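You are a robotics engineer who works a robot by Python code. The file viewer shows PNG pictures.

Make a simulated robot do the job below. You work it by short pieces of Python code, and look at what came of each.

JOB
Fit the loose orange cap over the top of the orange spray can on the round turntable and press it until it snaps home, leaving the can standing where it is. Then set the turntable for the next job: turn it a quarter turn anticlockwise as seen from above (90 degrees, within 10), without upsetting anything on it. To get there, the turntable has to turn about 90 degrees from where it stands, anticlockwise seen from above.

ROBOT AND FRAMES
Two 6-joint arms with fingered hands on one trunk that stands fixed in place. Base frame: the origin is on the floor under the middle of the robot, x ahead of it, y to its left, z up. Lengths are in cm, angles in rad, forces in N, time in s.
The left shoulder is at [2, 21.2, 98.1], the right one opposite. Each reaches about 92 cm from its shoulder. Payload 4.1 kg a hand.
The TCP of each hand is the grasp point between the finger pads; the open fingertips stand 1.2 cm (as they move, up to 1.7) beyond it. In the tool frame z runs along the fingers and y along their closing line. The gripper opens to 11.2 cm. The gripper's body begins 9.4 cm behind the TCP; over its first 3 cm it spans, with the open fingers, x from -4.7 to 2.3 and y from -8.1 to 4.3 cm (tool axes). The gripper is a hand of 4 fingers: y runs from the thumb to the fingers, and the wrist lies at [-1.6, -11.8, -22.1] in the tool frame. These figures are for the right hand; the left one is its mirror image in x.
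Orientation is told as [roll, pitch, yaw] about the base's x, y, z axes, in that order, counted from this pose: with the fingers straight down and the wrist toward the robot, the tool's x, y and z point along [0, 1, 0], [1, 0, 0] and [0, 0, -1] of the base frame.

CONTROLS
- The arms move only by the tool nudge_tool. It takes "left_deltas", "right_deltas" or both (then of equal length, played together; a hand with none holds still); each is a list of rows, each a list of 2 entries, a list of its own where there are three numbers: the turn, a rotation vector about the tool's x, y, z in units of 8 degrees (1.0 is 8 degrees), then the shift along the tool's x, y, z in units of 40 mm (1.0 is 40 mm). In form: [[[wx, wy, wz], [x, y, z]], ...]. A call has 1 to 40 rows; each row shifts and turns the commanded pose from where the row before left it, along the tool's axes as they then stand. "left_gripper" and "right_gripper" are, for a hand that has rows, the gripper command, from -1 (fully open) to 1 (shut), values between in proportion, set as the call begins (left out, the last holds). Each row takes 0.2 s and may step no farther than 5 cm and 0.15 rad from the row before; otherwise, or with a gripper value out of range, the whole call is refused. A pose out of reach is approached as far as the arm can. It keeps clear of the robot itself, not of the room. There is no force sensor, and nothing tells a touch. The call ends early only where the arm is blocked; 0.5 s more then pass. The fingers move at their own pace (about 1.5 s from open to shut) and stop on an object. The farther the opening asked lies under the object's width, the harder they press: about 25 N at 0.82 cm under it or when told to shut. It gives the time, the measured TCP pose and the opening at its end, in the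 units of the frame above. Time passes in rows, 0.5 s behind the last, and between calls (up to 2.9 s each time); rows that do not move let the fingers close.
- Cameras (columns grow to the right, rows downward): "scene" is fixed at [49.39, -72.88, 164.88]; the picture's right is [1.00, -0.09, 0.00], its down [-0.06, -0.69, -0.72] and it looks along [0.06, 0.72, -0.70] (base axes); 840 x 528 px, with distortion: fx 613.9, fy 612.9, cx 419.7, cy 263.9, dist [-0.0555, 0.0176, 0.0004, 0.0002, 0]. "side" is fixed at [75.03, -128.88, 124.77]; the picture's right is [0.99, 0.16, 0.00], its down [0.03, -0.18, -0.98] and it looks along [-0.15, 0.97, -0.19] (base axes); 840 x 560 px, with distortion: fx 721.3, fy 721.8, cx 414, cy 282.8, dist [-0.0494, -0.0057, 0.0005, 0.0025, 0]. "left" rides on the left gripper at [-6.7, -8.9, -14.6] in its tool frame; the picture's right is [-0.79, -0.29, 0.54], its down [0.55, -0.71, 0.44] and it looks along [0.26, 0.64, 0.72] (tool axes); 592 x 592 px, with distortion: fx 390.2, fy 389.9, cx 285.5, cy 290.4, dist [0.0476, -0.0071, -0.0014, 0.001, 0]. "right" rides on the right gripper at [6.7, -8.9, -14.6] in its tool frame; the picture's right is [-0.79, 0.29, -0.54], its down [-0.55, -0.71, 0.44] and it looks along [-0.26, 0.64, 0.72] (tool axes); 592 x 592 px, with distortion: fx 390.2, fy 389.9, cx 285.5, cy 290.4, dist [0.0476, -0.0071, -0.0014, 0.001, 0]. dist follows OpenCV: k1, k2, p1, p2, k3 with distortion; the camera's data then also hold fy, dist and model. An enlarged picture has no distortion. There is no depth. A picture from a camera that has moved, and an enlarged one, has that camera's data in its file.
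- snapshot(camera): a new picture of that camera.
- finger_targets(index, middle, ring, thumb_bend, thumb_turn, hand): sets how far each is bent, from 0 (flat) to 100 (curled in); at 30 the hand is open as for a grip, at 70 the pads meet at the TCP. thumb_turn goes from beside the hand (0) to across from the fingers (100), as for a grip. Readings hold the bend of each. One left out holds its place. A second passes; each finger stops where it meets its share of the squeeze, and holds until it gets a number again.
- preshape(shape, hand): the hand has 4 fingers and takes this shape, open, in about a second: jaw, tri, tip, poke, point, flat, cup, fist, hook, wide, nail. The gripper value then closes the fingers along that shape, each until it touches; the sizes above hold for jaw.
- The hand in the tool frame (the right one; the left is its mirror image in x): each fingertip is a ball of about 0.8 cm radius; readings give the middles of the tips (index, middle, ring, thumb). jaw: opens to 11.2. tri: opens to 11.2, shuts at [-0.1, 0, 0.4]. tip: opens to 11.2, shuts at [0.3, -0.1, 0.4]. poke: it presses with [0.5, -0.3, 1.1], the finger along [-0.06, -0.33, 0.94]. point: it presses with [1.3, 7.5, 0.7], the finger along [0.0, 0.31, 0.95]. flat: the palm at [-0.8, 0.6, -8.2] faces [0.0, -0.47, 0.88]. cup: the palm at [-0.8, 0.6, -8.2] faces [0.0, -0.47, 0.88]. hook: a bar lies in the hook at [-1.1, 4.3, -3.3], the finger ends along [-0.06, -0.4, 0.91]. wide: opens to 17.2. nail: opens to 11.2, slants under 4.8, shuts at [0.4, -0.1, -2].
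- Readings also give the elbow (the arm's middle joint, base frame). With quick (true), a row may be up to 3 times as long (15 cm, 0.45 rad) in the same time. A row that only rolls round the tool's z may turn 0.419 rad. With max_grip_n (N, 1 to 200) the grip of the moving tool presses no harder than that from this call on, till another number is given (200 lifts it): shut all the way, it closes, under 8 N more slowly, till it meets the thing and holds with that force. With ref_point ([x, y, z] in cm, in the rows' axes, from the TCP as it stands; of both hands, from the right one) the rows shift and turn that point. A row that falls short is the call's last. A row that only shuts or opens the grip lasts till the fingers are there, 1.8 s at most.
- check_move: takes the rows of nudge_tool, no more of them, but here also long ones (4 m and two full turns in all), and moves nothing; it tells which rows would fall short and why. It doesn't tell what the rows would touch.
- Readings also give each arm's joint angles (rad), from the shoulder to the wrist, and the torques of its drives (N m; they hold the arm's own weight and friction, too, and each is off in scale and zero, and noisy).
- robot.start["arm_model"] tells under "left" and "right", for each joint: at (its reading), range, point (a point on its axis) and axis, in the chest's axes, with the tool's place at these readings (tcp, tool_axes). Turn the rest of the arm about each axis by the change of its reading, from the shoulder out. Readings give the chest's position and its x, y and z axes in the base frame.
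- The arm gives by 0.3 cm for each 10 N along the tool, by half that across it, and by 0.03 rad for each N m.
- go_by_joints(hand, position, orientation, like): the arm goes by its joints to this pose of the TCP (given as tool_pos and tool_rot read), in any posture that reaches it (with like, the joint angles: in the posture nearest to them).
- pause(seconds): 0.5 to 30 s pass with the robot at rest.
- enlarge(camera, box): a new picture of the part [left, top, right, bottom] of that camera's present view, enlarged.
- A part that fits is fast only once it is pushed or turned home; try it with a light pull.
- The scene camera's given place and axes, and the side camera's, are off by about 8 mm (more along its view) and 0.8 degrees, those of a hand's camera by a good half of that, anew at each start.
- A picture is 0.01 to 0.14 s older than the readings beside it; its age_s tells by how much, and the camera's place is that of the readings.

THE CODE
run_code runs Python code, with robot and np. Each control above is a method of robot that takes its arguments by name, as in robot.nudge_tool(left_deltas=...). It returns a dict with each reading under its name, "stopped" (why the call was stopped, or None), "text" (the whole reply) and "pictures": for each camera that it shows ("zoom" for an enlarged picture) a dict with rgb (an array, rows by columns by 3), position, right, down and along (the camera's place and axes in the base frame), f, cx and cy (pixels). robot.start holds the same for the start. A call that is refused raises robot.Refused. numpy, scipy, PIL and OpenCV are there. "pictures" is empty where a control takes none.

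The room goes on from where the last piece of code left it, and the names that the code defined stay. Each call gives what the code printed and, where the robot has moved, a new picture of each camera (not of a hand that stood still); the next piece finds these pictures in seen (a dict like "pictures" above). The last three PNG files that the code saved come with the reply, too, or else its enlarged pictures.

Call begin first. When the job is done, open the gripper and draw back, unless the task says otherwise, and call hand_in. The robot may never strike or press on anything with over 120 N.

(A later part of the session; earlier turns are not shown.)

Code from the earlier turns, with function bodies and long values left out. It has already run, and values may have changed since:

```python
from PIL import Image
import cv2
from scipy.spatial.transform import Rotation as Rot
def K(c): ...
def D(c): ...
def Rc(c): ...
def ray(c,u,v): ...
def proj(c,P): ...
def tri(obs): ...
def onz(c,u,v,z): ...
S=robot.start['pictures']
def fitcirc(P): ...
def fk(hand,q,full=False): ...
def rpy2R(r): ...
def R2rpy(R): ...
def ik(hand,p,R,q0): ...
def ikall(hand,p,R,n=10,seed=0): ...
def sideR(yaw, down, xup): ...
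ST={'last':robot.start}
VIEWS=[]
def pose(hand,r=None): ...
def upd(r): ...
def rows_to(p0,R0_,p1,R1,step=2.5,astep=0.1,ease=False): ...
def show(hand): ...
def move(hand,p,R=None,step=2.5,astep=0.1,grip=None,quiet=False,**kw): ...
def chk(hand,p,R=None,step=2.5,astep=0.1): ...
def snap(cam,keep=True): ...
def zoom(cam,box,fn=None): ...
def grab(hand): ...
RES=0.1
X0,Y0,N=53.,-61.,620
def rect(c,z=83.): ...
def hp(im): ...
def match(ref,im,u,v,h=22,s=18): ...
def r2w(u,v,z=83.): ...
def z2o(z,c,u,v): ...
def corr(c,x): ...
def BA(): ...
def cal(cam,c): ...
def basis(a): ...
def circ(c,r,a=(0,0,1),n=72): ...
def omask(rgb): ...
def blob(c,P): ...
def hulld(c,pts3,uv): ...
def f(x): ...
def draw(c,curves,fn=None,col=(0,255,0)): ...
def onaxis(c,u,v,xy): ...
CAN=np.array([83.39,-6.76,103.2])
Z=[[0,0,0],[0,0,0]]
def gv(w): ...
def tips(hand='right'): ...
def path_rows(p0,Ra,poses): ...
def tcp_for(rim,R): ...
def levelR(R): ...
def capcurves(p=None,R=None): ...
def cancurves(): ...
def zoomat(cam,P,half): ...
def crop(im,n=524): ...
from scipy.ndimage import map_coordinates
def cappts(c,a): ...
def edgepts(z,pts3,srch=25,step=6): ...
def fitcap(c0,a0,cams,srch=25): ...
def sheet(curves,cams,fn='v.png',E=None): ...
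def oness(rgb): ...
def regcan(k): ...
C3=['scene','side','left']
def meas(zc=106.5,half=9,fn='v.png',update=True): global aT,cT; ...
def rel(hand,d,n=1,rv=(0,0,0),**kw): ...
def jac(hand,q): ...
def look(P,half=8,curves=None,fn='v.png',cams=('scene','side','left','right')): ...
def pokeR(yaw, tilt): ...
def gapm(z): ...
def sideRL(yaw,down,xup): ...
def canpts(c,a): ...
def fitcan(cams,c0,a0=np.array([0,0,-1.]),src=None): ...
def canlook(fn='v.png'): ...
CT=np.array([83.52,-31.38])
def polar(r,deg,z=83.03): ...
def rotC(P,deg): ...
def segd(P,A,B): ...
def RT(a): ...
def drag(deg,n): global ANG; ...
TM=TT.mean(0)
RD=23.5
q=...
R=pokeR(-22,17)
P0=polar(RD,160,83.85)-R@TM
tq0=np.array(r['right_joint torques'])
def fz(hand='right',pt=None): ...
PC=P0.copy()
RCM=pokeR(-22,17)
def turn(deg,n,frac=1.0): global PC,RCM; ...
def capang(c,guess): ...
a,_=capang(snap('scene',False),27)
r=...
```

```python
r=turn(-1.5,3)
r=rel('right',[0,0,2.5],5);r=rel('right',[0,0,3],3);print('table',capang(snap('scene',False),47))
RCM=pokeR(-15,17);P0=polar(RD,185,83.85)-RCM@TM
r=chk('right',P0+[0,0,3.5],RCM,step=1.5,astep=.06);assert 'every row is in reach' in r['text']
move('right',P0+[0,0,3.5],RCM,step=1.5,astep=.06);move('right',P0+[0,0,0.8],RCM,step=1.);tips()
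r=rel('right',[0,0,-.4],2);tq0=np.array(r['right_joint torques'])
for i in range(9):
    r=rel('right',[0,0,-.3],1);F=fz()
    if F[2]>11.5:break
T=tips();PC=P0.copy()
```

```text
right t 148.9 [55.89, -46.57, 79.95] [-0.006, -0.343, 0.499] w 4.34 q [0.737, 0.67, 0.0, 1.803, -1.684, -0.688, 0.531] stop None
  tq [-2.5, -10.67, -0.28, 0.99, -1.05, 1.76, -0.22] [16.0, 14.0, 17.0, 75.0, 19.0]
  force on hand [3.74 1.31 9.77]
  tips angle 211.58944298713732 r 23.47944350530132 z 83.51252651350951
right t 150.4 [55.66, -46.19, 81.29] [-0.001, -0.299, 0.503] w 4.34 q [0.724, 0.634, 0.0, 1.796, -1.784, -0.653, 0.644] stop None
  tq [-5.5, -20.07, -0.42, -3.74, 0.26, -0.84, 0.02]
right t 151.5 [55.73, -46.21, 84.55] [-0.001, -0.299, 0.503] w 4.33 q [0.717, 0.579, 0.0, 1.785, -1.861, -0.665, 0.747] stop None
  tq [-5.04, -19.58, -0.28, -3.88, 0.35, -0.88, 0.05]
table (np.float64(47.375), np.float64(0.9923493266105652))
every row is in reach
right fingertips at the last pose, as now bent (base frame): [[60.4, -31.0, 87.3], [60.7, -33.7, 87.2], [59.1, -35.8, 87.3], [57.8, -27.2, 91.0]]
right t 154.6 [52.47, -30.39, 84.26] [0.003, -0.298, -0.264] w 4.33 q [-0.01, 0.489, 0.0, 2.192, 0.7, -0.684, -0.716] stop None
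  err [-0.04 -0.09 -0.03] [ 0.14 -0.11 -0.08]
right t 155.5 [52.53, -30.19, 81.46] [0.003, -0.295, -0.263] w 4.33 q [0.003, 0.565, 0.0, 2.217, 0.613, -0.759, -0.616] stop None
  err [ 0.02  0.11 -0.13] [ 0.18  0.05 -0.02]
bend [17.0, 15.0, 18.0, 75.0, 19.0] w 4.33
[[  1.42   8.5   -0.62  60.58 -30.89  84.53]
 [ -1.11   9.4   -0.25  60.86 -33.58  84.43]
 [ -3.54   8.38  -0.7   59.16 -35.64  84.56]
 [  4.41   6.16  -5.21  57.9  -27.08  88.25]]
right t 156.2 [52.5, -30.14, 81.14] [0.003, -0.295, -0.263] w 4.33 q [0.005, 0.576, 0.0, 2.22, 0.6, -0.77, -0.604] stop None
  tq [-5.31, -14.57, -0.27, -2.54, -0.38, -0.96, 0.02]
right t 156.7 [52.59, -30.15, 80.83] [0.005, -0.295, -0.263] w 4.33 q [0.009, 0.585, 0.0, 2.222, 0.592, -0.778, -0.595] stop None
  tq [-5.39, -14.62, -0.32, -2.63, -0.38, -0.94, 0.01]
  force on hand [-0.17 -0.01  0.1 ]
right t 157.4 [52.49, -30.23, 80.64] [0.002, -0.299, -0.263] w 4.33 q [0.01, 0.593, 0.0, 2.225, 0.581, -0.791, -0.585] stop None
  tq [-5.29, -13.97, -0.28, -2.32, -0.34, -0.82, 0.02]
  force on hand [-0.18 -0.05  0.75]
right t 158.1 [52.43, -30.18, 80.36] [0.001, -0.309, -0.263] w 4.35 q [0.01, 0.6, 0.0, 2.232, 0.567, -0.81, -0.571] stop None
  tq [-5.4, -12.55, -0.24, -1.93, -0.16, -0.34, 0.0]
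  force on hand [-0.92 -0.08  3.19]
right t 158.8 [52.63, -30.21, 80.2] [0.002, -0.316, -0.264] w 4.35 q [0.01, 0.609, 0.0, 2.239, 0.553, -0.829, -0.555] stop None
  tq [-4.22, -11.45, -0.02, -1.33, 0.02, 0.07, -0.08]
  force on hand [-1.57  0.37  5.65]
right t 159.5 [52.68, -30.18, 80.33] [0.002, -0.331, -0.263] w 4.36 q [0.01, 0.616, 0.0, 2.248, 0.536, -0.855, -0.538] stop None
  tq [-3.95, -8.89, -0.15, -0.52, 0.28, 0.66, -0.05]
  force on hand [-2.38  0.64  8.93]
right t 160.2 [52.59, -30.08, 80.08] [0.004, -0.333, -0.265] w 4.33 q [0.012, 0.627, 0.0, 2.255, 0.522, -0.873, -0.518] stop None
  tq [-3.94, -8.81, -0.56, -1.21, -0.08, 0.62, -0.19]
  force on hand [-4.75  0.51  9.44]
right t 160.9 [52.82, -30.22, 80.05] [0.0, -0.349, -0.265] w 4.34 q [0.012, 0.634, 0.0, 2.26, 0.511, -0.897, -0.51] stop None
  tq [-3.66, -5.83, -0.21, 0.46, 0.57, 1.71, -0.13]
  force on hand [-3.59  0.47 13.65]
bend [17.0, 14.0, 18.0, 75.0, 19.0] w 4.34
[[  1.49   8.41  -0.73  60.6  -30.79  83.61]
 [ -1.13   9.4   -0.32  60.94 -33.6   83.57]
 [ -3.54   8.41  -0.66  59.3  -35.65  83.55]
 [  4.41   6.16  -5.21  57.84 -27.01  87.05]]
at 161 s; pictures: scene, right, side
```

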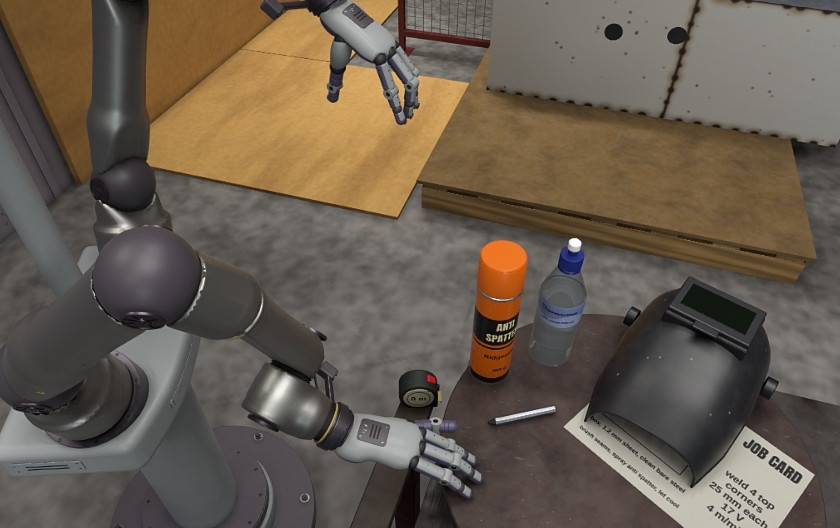

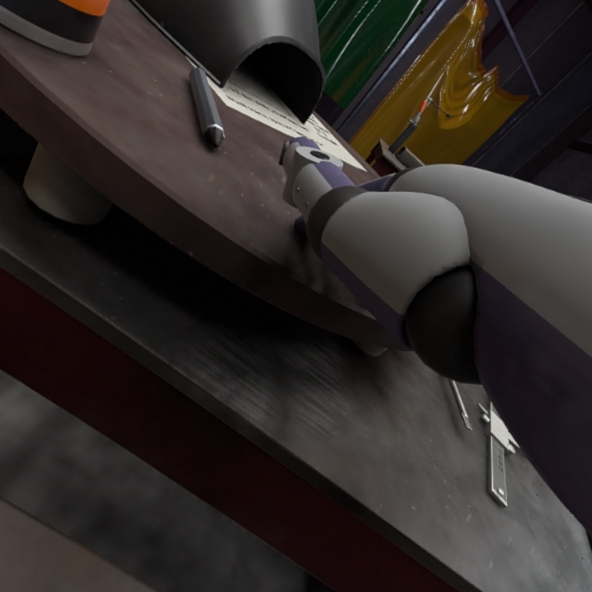

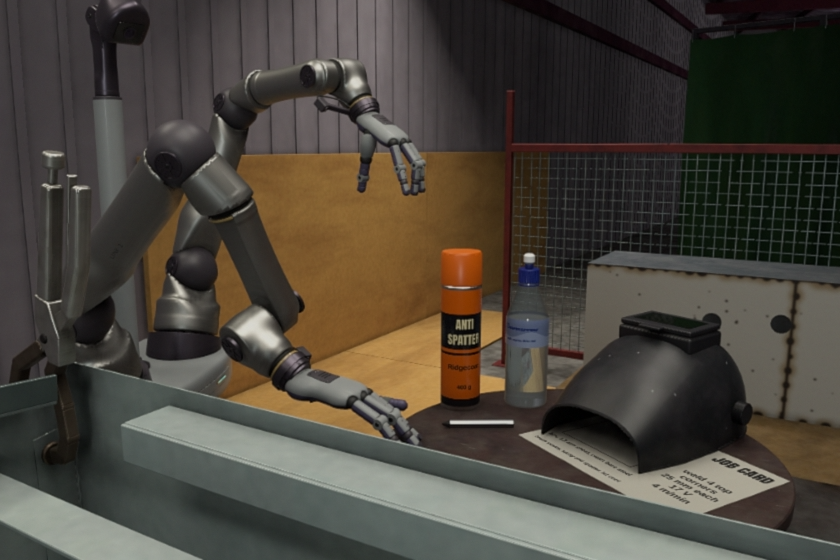

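```python
r=turn(21,18);a,_=capang(snap('scene',False),65);print('table',a,_)
if a>60 and not r['stopped']:
    r=turn(20,18);print('table',capang(snap('scene',False),84))
```

```text
right t 165.0 [54.33, -41.32, 80.01] [-0.017, -0.346, 0.119] w 4.31 q [0.452, 0.559, 0.0, 2.154, -0.494, -0.6, -0.199] stop None
  tq [-1.62, -8.7, -0.05, -0.16, 0.54, 1.62, -0.04] [17.0, 14.0, 18.0, 75.0, 19.0]
  force on hand [-1.71  2.6  11.14]
  tips angle 205.62045533860783 r 23.415407187223927 z 83.57655325082723
table 66.75 0.9991474151611328
right t 169.1 [59.55, -50.78, 80.03] [-0.014, -0.336, 0.472] w 4.29 q [0.763, 0.771, 0.0, 1.534, -1.866, -0.717, 0.766] stop None
  tq [0.08, -12.79, -0.26, -1.51, -0.32, 2.34, 0.07] [17.0, 15.0, 18.0, 75.0, 19.0]
  force on hand [1.16 7.   8.43]
  tips angle 225.73529033976814 r 23.375863533715343 z 83.52420686955871
table (np.float64(85.625), np.float64(0.9477568864822388))
at 169 s; pictures: scene, right, side
```

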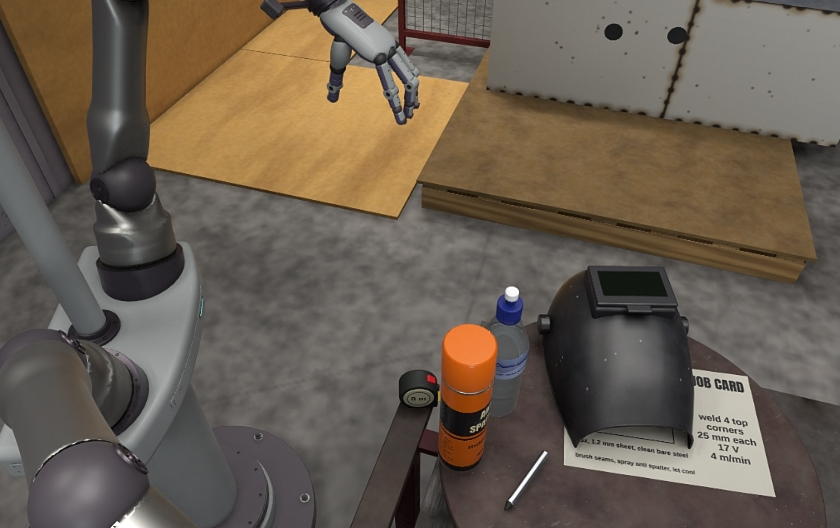

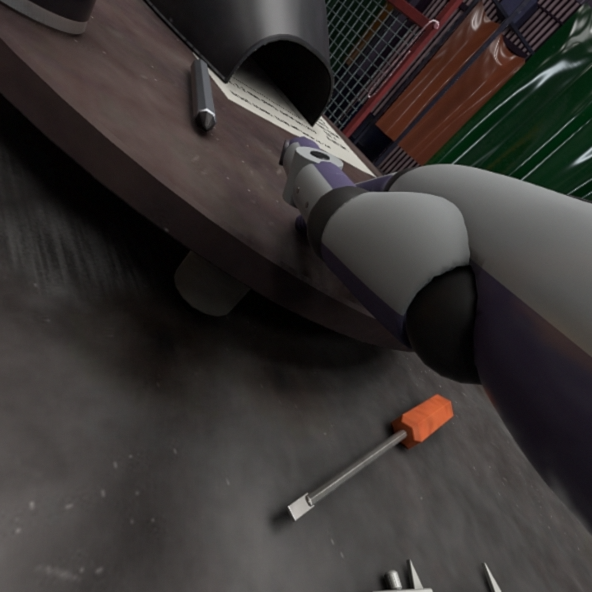

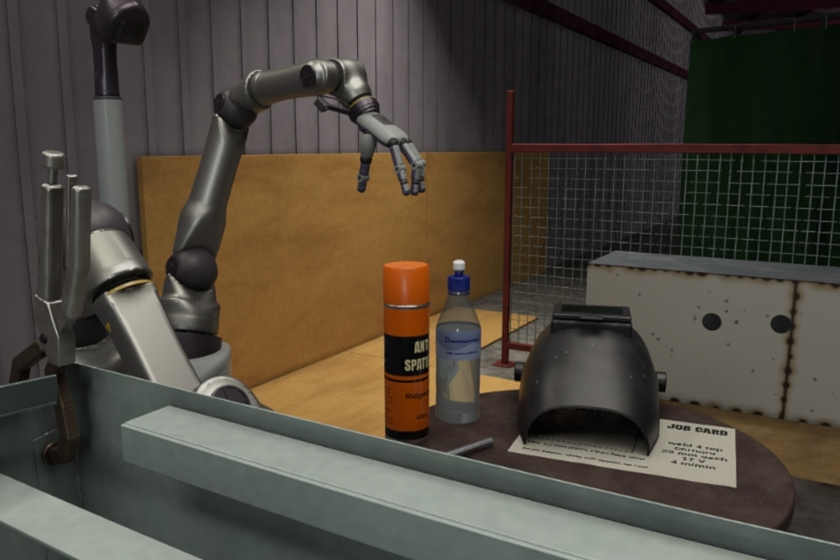

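```python
r=turn(4.8,7);print('table',capang(snap('scene',False),90))
r=turn(-1.5,3)
r=rel('right',[0,0,2.5],5);r=rel('right',[0,0,4],4);tips()
sc=cal('scene',snap('scene',False));print('table',capang(seen['scene'] if False else snap('scene',False),90))
def rectC(c,deg):
    im=rect(c,83.03);ctr=((CT[0]-X0)/RES,N-1-(CT[1]-Y0)/RES)
    return cv2.warpAffine(im,cv2.getRotationMatrix2D(ctr,-deg,1),(N,N))
ref=rect(cal(*VIEWS[4]),83.03);best=[]
for a in np.arange(80,100,.25):
    im=rectC(sc,a);A=hp(ref)[430:520,255:440];B=hp(im)[430:520,255:440];best.append((np.corrcoef(A.ravel(),B.ravel())[0,1],a))
print('job card match',max(best))
Image.fromarray(np.hstack([rect(cal('scene',S['scene']),83.03),ref,rectC(sc,max(best)[1])])).save('a.png')
```

```text
right t 171.0 [61.15, -52.68, 80.09] [-0.008, -0.338, 0.555] w 4.29 q [0.792, 0.885, 0.0, 1.243, -2.101, -0.866, 0.986] stop None
  tq [-1.54, -14.17, -0.16, -1.86, -0.67, 1.97, 0.06] [17.0, 14.0, 18.0, 75.0, 19.0]
  force on hand [-2.    6.3   7.38]
  tips angle 230.2478182669825 r 23.40472076159479 z 83.61927735292852
table (np.float64(89.75), np.float64(0.9189743399620056))
right t 172.1 [60.69, -52.24, 79.98] [-0.003, -0.334, 0.506] w 4.27 q [0.782, 0.846, 0.0, 1.344, -2.023, -0.799, 0.93] stop None
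  tq [-1.98, -13.08, -0.09, -0.11, -1.47, 0.95, -0.18] [17.0, 14.0, 17.0, 75.0, 19.0]
  force on hand [3.29 3.14 7.17]
  tips angle 229.66829362459012 r 23.512083341001006 z 83.53250336646774
right t 173.6 [60.46, -52.24, 81.51] [0.0, -0.296, 0.509] w 4.35 q [0.773, 0.813, 0.0, 1.332, -2.114, -0.798, 1.028] stop None
  tq [-5.85, -22.43, -0.29, -4.55, 0.7, -0.64, 0.02]
right t 174.9 [60.45, -52.07, 85.58] [0.002, -0.294, 0.509] w 4.37 q [0.761, 0.759, 0.0, 1.304, -2.176, -0.833, 1.131] stop None
  tq [-5.32, -22.63, -0.25, -4.25, 0.88, -0.59, -0.09]
bend [16.0, 15.0, 18.0, 75.0, 19.0] w 4.37
[[  1.42   8.39  -0.69  66.6  -47.02  88.67]
 [ -1.11   9.27  -0.41  68.64 -48.77  88.66]
 [ -3.55   8.33  -0.7   68.97 -51.38  88.66]
 [  4.41   6.16  -5.21  62.13 -46.09  92.36]]
table (np.float64(89.75), np.float64(0.9131444096565247))
job card match (np.float64(0.6784460956668089), np.float64(89.5))
at 175 s; pictures: scene, right, side, a.png
```

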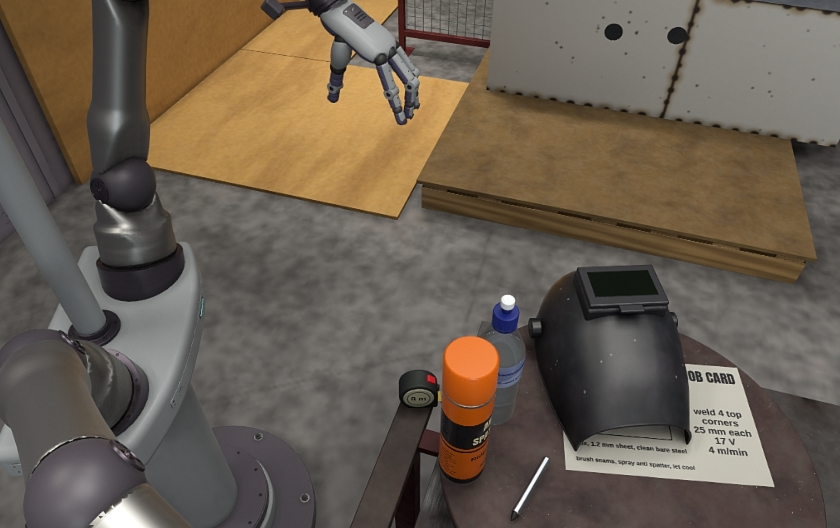

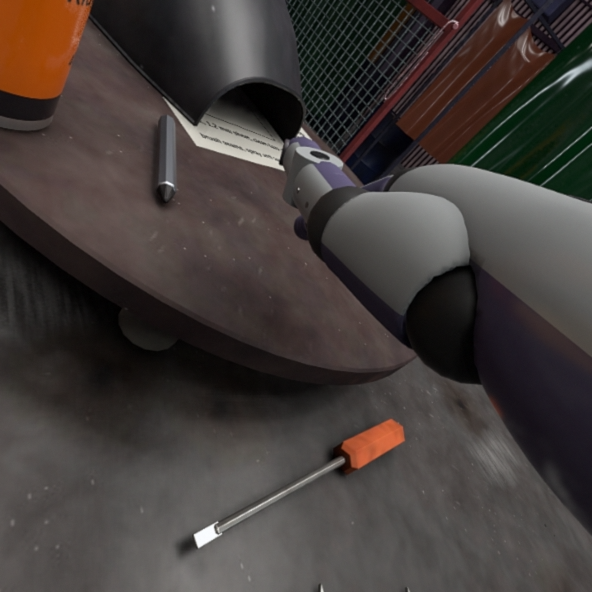

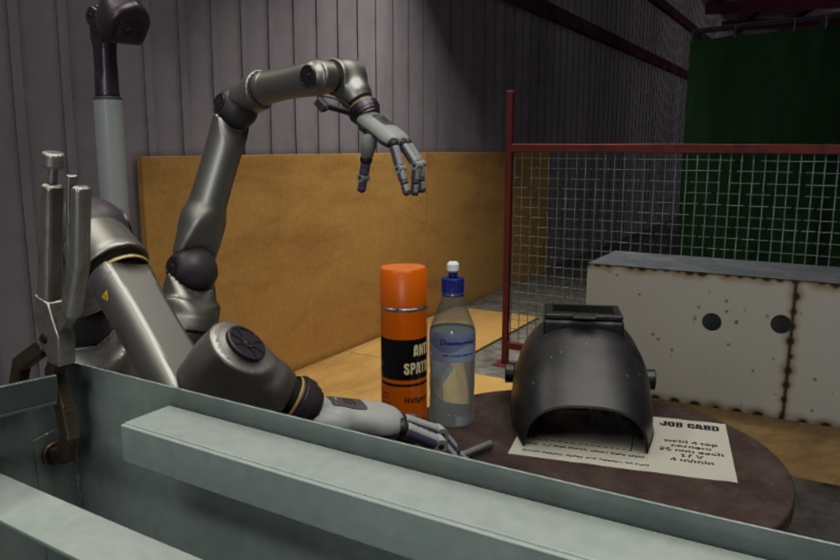

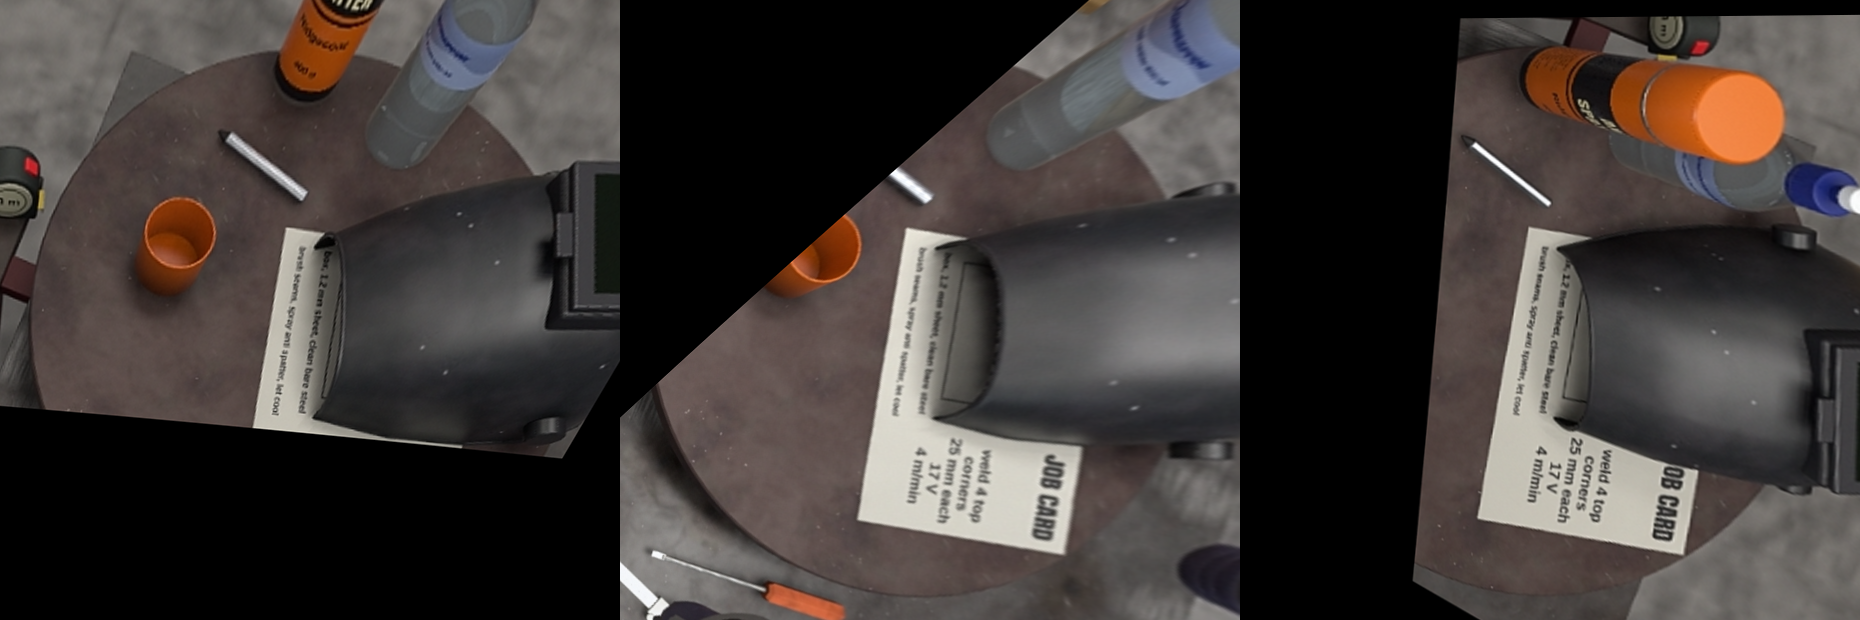

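```python
p,R=pose('right')
for P in([50,-55,94],[42,-54,106]):
    r=chk('right',P,R,step=2)
    if 'every row is in reach' in r['text']: move('right',P,R,step=2)
r=upd(robot.preshape(shape='jaw',hand='right'))
r=upd(robot.nudge_tool(right_deltas=[Z]*2,left_deltas=[Z]*2,right_gripper=-1,left_gripper=-1));r=upd(robot.pause(seconds=3));tips();show('left')
print('table',capang(snap('scene',False),90))
look(rotC([*CAN[:2],104],89.7),7,None,cams=C3)
```

```text
every row is in reach
right fingertips at the last pose, as now bent (base frame): [[56.2, -50.0, 97.1], [58.2, -51.7, 97.0], [58.5, -54.4, 97.1], [51.7, -49.0, 100.8]]
right t 176.8 [50.02, -55.06, 93.98] [0.0, -0.296, 0.509] w 4.37 q [0.911, 0.473, 0.0, 1.517, -2.227, -0.984, 1.105] stop None
  err [ 0.02 -0.06 -0.02] [-0.04 -0.15 -0.03]
every row is in reach
right fingertips at the last pose, as now bent (base frame): [[48.1, -48.9, 109.1], [50.2, -50.6, 109.0], [50.5, -53.3, 109.0], [43.7, -47.9, 112.7]]
right t 178.8 [41.72, -54.01, 105.92] [0.0, -0.296, 0.509] w 4.37 q [1.002, 0.202, 0.0, 1.546, -2.32, -1.206, 1.248] stop None
  err [-0.28 -0.01 -0.08] [-0.04 -0.15 -0.03]
bend [30.0, 30.0, 30.0, 34.0, 97.0] w 10.65
[[  1.2    6.3    0.46  46.54 -49.94 107.29]
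 [ -1.09   6.42   0.44  47.76 -51.89 107.34]
 [ -3.41   6.44  -0.03  48.78 -53.97 107.79]
 [  0.06  -6.47   0.19  36.36 -56.93 103.82]]
left t 183.2 [48.06, 11.97, 117.01] [-0.001, 0.001, -0.504] w 10.76 q [-0.562, 0.195, 0.0, 1.504, -0.346, 0.99, 0.084] stop None
table (np.float64(89.75), np.float64(0.9162498116493225))
at 183 s; pictures: scene, right, left, side, v.png
```

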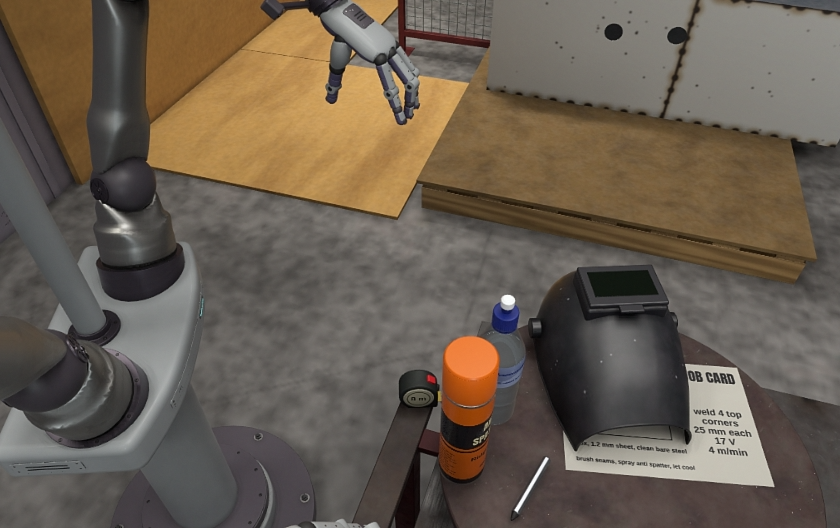

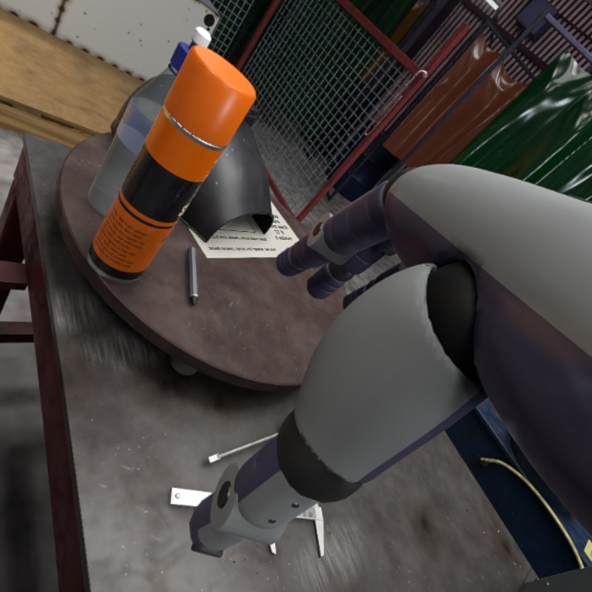

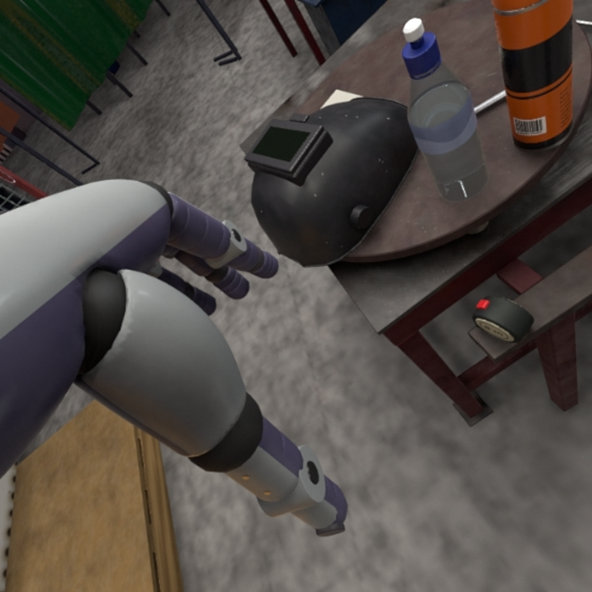

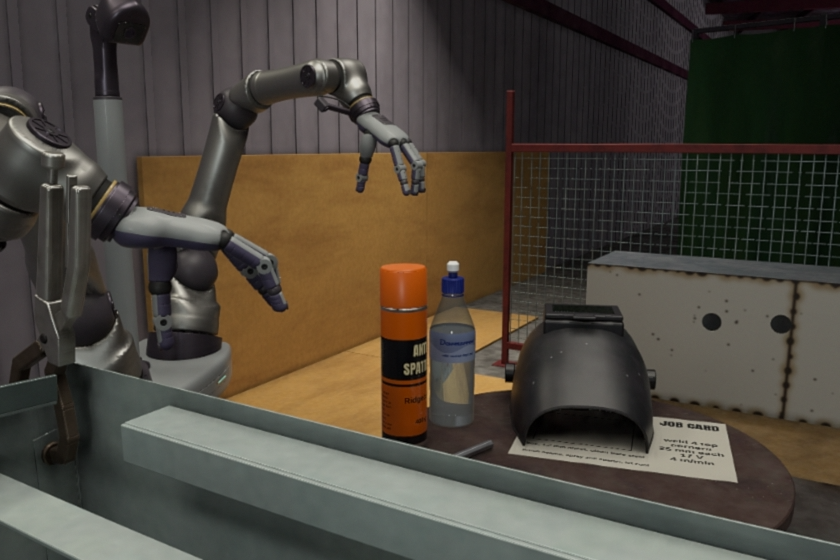

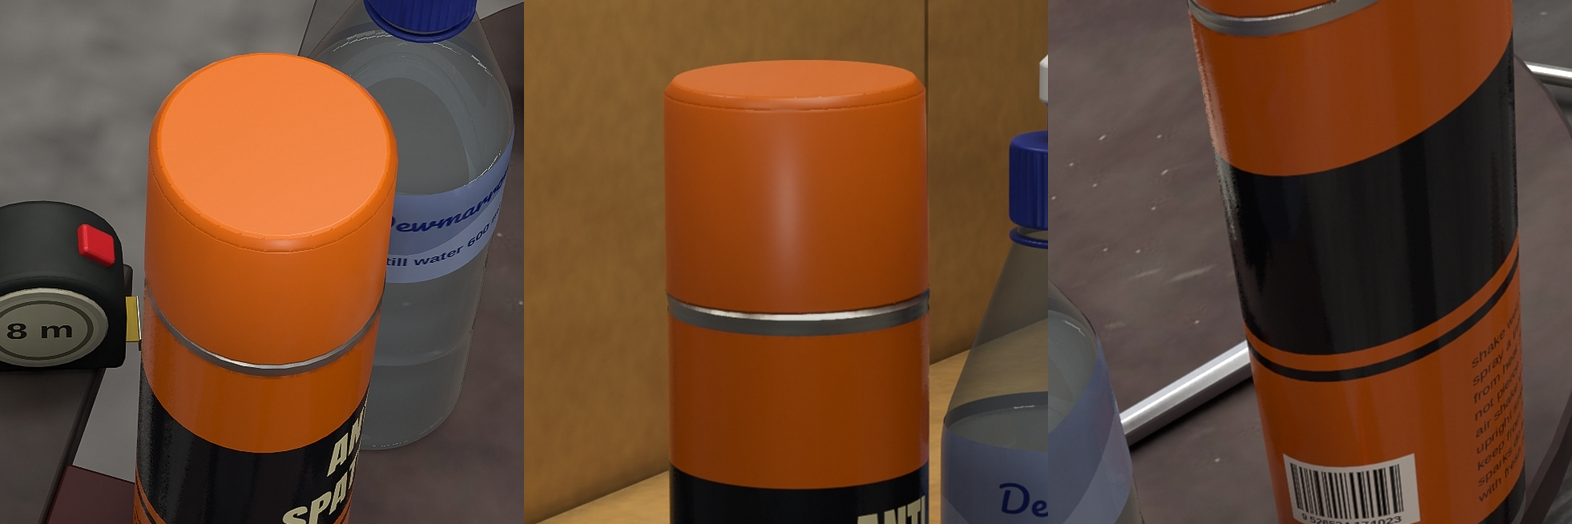

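Request:
hand_in()

```text
Handed in.
```

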